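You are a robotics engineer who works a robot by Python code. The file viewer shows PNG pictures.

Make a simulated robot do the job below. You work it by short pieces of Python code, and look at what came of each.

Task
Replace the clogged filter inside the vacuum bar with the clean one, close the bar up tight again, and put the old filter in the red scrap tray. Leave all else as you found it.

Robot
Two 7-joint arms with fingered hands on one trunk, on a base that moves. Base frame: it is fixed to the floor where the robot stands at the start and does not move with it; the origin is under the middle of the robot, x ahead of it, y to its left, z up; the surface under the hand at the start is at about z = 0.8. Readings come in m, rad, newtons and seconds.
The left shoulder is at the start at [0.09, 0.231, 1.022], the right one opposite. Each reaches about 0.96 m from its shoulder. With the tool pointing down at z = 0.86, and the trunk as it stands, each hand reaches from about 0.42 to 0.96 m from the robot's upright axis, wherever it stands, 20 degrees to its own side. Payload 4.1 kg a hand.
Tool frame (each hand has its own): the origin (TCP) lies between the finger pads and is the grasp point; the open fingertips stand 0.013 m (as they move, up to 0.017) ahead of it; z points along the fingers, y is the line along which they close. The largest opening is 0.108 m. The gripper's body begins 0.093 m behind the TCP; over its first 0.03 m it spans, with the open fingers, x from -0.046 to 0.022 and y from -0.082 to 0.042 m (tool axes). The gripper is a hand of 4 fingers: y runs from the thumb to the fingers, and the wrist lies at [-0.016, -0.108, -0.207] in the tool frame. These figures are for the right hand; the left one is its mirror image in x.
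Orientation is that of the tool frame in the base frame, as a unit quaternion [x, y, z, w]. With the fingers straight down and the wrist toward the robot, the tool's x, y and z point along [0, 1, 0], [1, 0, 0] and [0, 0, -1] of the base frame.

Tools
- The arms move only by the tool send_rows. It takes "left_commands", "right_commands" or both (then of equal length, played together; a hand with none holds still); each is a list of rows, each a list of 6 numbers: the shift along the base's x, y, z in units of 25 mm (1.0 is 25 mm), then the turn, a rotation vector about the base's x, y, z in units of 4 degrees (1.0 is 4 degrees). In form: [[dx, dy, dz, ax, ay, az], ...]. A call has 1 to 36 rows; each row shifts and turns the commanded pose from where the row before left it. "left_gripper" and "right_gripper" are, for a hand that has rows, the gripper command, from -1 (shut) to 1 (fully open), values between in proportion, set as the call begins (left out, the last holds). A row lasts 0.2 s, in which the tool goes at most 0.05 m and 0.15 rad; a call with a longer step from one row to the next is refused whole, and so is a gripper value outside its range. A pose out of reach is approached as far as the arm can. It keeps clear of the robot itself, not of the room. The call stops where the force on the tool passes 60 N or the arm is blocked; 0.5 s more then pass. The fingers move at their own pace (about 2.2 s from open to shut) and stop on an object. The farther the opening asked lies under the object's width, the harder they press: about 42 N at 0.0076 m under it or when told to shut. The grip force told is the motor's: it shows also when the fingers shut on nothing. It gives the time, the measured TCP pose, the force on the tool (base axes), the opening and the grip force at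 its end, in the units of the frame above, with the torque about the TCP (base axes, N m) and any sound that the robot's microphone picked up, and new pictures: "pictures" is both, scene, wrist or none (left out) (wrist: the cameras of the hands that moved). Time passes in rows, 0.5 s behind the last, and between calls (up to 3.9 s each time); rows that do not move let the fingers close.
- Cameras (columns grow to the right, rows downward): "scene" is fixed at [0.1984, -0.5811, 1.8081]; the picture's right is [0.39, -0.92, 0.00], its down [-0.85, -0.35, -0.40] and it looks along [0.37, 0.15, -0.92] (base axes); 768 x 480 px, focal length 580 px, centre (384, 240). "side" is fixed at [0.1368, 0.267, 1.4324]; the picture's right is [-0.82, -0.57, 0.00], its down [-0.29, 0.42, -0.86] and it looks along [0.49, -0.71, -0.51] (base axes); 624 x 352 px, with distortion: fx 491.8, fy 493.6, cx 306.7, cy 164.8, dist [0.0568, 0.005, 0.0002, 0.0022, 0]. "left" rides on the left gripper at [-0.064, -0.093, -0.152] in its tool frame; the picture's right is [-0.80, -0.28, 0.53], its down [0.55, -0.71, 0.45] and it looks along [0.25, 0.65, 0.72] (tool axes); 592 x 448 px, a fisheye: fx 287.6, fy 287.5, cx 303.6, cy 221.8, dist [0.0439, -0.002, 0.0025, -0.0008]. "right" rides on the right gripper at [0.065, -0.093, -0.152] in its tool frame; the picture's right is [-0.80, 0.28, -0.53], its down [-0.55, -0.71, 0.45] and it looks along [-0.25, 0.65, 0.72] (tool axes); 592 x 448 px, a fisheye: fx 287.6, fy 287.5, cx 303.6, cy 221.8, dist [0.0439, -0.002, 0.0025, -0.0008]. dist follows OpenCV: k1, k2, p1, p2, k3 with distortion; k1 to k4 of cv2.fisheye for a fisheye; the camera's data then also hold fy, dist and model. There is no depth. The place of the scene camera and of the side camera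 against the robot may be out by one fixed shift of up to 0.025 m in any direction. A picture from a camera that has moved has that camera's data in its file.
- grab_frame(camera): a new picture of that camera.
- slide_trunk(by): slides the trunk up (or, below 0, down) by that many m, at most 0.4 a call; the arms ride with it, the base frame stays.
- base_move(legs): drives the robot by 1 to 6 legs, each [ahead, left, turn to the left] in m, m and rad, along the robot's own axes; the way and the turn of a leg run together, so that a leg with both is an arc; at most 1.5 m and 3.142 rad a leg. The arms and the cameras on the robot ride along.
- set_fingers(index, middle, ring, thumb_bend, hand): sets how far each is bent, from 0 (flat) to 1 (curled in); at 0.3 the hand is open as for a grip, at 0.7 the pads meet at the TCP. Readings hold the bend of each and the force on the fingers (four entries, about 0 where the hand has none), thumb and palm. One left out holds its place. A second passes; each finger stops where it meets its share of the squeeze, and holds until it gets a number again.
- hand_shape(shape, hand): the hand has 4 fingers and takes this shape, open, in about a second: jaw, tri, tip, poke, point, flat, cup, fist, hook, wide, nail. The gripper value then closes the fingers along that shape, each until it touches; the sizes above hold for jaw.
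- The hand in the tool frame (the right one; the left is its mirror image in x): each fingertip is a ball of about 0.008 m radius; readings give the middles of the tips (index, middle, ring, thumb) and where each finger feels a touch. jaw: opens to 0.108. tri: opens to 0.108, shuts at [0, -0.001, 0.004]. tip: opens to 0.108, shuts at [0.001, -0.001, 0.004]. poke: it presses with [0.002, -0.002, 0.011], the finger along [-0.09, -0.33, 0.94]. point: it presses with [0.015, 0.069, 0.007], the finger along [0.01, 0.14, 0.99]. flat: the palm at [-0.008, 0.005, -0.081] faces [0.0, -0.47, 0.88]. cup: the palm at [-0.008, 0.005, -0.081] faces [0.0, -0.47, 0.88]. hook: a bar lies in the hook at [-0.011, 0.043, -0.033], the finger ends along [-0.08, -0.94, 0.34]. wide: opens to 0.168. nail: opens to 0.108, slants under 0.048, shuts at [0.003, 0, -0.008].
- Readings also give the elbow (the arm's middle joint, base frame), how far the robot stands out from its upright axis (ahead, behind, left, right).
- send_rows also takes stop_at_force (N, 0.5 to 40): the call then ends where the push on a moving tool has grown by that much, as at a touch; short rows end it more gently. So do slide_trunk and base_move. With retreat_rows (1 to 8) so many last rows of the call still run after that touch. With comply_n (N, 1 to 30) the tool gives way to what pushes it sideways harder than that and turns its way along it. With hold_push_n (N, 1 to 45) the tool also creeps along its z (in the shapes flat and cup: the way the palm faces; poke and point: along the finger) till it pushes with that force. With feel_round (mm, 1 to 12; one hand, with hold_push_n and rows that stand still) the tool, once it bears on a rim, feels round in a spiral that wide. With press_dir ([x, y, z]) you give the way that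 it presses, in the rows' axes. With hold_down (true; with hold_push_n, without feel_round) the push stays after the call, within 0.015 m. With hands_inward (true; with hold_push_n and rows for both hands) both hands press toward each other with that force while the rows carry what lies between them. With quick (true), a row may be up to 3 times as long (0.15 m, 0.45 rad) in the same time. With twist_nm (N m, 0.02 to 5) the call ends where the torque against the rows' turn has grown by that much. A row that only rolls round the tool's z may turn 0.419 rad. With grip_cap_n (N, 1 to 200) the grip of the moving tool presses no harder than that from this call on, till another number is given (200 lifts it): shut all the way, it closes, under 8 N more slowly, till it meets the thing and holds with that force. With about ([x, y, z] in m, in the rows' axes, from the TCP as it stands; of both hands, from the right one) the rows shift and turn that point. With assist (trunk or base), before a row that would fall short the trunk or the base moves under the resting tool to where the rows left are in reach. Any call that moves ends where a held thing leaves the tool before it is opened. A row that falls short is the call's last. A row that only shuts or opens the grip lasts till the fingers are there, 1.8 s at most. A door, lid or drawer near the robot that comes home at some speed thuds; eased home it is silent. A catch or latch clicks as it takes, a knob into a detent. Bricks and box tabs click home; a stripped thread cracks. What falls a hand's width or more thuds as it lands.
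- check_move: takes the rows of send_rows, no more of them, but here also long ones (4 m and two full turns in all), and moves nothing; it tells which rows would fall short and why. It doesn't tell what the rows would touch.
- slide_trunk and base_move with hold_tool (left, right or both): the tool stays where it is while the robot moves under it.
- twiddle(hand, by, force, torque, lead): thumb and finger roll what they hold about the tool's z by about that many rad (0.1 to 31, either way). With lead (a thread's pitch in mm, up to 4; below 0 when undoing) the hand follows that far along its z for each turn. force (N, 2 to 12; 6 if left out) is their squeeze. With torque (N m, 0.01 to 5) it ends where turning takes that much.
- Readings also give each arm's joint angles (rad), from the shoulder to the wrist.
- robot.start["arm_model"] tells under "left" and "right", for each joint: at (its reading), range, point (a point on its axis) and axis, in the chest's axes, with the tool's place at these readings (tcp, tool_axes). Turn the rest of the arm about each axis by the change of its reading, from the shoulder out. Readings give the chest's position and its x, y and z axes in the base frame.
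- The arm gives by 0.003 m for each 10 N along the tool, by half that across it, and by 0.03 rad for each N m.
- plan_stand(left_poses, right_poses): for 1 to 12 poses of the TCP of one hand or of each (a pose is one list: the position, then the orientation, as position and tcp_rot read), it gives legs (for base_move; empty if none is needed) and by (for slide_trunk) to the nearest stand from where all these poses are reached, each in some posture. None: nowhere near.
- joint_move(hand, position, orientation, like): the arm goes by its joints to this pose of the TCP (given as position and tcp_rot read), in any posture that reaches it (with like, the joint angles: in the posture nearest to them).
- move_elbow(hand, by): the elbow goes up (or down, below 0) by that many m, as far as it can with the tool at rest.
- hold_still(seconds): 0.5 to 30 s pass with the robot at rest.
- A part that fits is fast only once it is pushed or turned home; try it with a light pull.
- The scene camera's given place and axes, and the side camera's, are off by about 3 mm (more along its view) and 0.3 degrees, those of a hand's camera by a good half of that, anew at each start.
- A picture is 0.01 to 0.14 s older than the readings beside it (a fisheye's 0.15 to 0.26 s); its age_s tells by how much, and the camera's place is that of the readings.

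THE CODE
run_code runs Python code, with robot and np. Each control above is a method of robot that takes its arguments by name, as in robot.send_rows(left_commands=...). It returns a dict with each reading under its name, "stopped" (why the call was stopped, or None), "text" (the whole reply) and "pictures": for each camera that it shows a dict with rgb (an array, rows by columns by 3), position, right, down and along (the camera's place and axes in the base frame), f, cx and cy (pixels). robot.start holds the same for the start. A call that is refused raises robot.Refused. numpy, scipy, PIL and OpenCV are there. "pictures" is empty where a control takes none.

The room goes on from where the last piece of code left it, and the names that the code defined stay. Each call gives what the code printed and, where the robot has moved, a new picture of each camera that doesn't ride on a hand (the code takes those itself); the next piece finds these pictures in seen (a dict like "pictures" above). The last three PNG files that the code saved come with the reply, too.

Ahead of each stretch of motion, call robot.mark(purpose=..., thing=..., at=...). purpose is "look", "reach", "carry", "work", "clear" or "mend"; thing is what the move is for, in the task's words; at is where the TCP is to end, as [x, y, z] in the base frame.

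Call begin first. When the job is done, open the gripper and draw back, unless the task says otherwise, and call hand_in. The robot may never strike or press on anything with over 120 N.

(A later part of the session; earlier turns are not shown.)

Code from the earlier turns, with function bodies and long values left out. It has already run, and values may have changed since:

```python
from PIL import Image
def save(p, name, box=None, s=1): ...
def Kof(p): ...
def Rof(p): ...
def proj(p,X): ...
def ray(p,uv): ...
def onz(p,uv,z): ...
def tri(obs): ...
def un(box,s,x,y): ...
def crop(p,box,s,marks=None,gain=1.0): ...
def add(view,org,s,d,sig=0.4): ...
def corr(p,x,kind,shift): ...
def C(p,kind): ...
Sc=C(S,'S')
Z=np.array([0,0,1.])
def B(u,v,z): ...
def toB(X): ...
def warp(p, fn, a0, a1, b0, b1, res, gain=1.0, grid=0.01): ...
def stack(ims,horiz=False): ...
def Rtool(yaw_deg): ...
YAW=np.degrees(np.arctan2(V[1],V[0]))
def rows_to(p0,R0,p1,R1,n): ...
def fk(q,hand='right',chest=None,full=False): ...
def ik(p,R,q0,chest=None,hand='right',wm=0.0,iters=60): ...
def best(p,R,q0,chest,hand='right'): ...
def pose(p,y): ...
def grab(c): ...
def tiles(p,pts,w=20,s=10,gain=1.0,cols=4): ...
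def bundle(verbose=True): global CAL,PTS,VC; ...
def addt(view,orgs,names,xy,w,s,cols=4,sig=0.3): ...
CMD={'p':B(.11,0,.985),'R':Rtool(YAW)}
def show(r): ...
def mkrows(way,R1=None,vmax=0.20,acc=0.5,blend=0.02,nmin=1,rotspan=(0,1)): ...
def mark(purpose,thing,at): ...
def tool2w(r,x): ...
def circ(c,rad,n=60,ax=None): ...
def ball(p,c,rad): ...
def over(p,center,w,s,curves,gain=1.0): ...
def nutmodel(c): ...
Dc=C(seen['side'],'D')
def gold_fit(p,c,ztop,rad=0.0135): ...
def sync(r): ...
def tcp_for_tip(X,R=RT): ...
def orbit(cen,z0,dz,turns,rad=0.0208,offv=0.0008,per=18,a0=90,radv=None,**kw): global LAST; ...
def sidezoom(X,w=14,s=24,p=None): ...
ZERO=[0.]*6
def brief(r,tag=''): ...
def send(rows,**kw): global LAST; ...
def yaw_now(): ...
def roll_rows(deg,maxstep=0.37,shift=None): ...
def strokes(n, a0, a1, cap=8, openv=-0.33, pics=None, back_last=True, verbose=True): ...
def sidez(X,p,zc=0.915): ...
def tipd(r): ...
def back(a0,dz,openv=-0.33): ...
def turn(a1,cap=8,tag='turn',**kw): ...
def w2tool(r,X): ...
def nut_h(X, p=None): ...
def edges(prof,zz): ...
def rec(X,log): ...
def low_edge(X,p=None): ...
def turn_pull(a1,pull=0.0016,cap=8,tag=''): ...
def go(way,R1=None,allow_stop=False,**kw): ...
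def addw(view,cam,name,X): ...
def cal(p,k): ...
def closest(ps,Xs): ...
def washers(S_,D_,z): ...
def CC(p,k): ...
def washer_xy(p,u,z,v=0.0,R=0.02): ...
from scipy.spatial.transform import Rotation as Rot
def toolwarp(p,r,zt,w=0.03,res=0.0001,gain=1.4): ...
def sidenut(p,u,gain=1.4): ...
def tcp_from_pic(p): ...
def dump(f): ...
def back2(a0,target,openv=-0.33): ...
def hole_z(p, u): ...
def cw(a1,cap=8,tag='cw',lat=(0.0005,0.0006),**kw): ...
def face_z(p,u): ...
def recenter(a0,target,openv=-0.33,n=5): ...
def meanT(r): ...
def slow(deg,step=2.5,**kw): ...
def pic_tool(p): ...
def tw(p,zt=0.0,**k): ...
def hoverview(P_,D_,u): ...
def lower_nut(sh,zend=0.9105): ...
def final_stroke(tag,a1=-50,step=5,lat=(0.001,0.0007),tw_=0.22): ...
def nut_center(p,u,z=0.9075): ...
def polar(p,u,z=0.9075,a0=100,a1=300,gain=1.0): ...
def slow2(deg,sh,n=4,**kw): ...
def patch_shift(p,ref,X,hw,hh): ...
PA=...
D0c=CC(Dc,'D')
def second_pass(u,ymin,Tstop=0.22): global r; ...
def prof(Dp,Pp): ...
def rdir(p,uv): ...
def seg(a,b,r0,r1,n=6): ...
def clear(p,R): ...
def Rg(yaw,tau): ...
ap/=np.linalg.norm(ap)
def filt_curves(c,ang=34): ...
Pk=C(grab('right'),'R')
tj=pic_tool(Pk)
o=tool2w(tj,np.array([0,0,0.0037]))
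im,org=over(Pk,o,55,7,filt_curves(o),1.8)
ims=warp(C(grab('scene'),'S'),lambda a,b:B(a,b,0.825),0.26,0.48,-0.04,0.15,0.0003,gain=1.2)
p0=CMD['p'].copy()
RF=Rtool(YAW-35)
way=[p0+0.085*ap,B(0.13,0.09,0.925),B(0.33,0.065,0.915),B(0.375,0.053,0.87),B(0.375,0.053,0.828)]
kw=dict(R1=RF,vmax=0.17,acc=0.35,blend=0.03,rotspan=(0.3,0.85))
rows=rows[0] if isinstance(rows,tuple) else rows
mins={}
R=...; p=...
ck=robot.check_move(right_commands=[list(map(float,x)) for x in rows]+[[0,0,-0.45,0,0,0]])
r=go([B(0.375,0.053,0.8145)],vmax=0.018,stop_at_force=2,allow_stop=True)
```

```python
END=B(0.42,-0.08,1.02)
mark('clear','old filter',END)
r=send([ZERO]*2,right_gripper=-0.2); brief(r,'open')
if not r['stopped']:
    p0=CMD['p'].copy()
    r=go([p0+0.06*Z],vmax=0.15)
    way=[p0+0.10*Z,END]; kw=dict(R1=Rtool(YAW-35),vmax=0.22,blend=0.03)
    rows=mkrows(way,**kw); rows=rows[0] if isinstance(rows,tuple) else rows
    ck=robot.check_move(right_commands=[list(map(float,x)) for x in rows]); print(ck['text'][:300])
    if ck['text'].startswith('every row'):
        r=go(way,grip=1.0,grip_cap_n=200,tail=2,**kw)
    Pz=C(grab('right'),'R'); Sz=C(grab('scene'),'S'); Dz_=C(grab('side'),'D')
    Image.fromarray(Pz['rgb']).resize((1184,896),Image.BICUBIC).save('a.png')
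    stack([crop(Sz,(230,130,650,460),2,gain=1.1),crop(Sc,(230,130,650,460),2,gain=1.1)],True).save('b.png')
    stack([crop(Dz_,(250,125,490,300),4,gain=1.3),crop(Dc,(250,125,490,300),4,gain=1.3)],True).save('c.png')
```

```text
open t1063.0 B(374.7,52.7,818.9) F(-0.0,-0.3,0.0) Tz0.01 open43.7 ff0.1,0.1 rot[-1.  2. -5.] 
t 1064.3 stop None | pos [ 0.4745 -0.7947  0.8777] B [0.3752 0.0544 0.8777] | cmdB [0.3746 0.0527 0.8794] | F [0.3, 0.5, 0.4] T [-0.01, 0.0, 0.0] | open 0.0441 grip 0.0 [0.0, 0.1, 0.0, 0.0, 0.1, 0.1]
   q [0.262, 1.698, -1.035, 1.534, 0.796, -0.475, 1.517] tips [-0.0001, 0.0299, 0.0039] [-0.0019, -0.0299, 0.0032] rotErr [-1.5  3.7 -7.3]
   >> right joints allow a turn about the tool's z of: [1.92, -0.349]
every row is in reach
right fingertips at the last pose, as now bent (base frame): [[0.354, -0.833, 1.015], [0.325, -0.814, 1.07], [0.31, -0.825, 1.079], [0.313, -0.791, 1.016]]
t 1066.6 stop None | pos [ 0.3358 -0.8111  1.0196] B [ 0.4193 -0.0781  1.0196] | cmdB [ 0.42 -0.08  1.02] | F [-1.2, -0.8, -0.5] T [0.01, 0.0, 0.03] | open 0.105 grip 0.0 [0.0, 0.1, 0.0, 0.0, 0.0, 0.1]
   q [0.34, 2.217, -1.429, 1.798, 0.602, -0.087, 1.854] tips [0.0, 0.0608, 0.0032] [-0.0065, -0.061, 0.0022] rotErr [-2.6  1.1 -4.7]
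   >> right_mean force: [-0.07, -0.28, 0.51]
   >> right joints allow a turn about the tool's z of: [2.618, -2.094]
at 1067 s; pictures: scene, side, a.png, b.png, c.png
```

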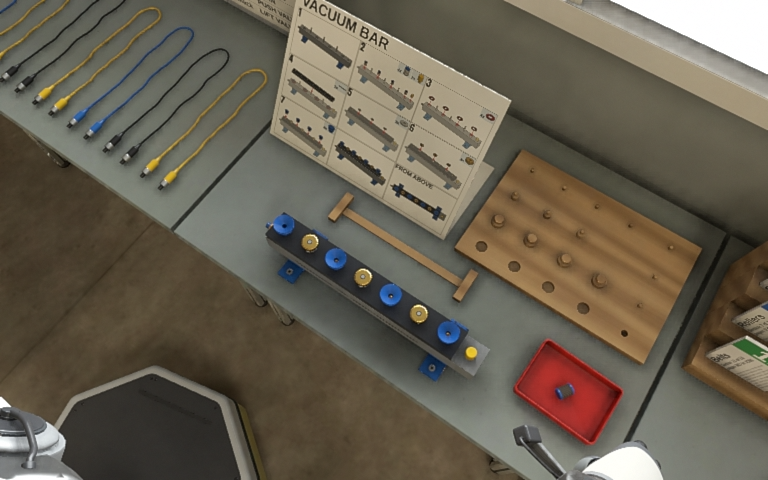

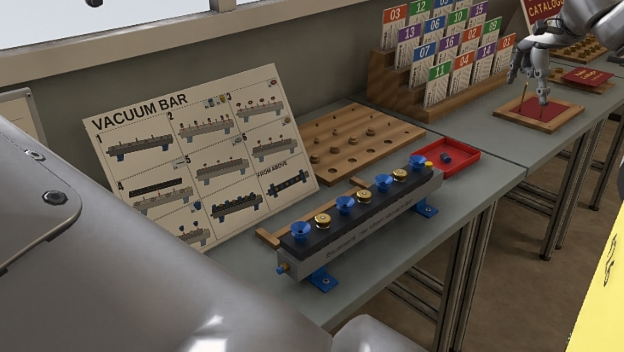

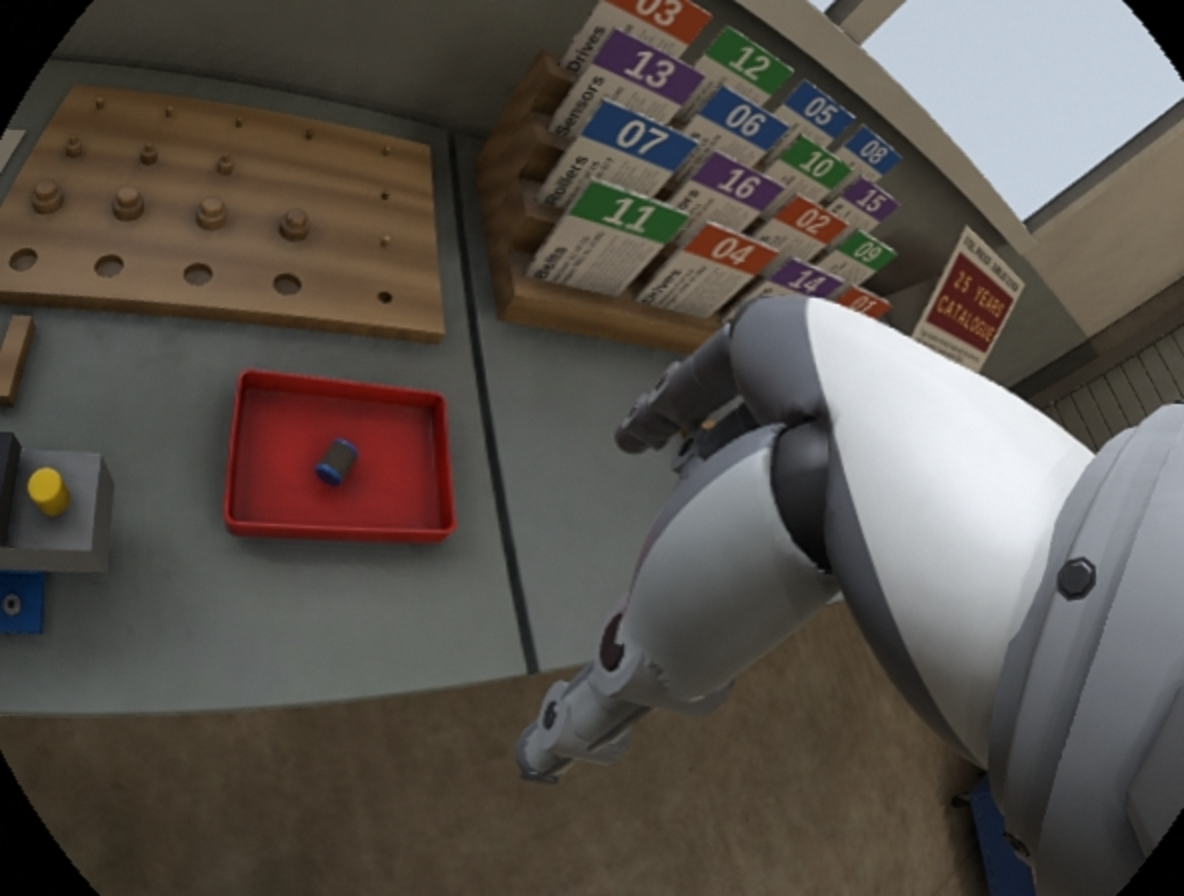

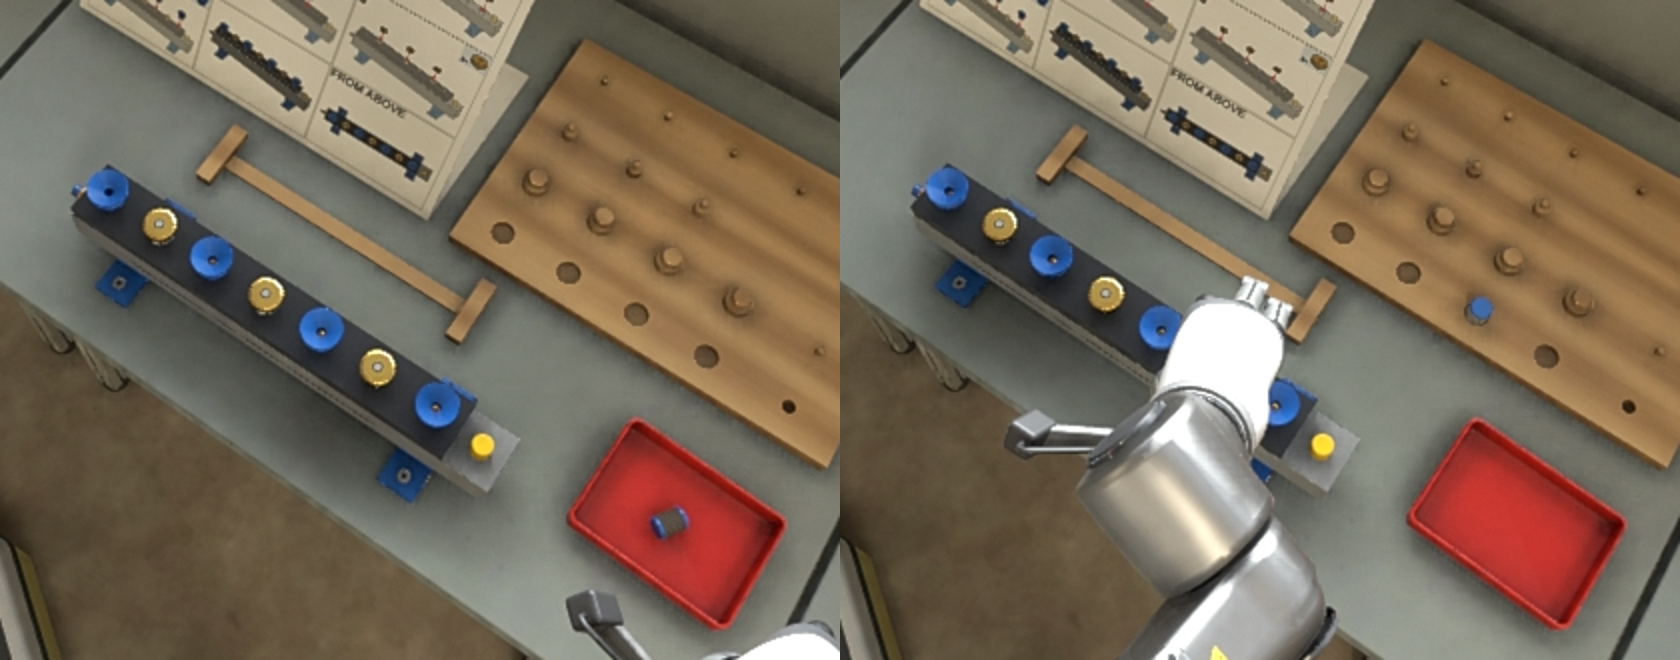

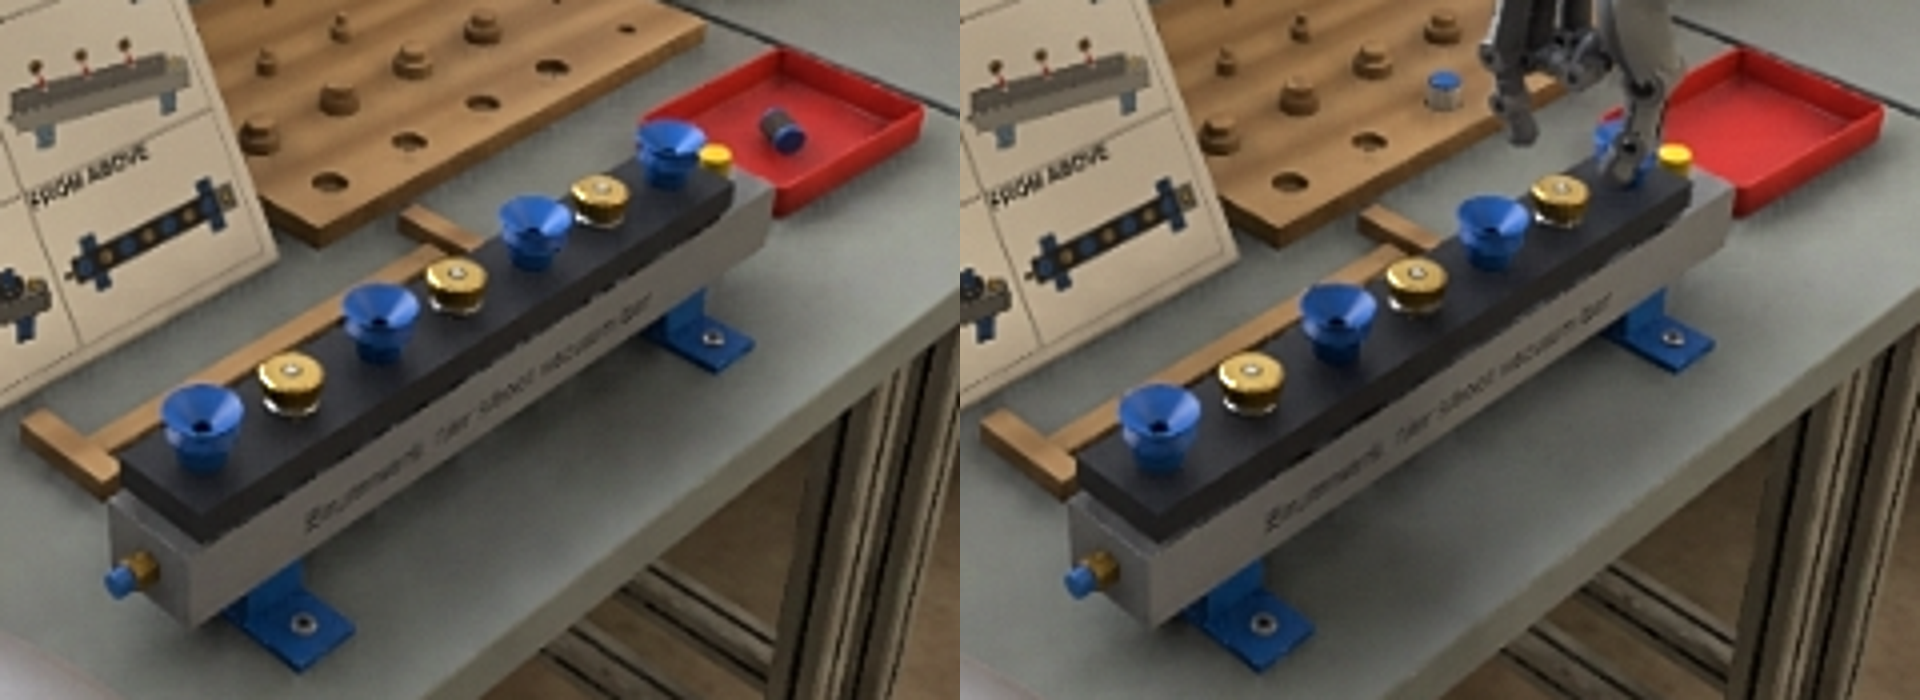

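```python
S0=robot.start['pictures']['scene']; D00=CC(robot.start['pictures']['side'],'D')
for u in (-0.11,0,0.11): print(u,'start',round(face_z(D0c,u),1),'now',round(face_z(Dz_,u),1))
for n_,p in (('now',Dz_),): print('  '.join('%5.2f,%5.2f '%tuple(patch_shift(p,D0c,*v)) for v in [(B(u,0,0.905),7,6) for u in (-0.11,0,0.11)]+[PA['fit'],PA['foot2'],PA['cupL']]))
a=S0['rgb'].astype(float); b=Sz['rgb'].astype(float); b*=np.median(a)/np.median(b)
d=np.clip(np.abs(a-b).max(2)*3,0,255).astype(np.uint8)
stack([Image.fromarray(S0['rgb']),Image.fromarray(np.dstack([d]*3))],True).save('a.png')
```

```text
-0.11 start 897.0 now 897.0
0 start 897.3 now 897.1
0.11 start 898.3 now 898.0
-0.05,-0.05    0.13, 0.11    0.18, 0.14    0.00, 0.01    0.06, 0.13    0.77,-0.09
at 1067 s; pictures: a.png
```

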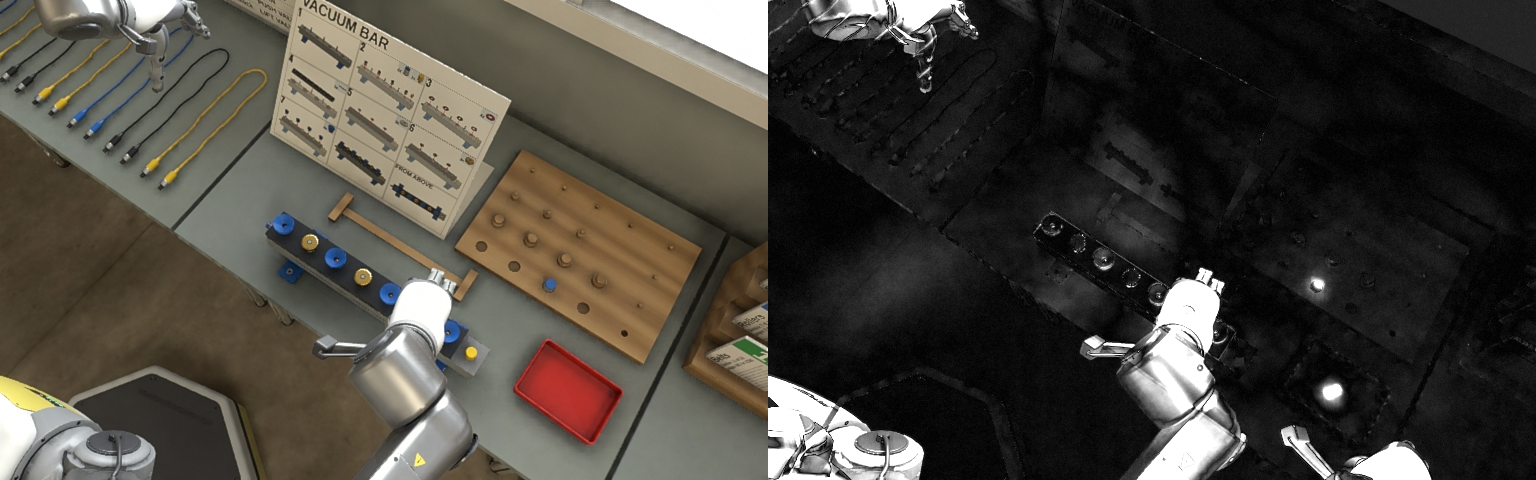

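Request:
hand_in()

```text
Handed in.
```

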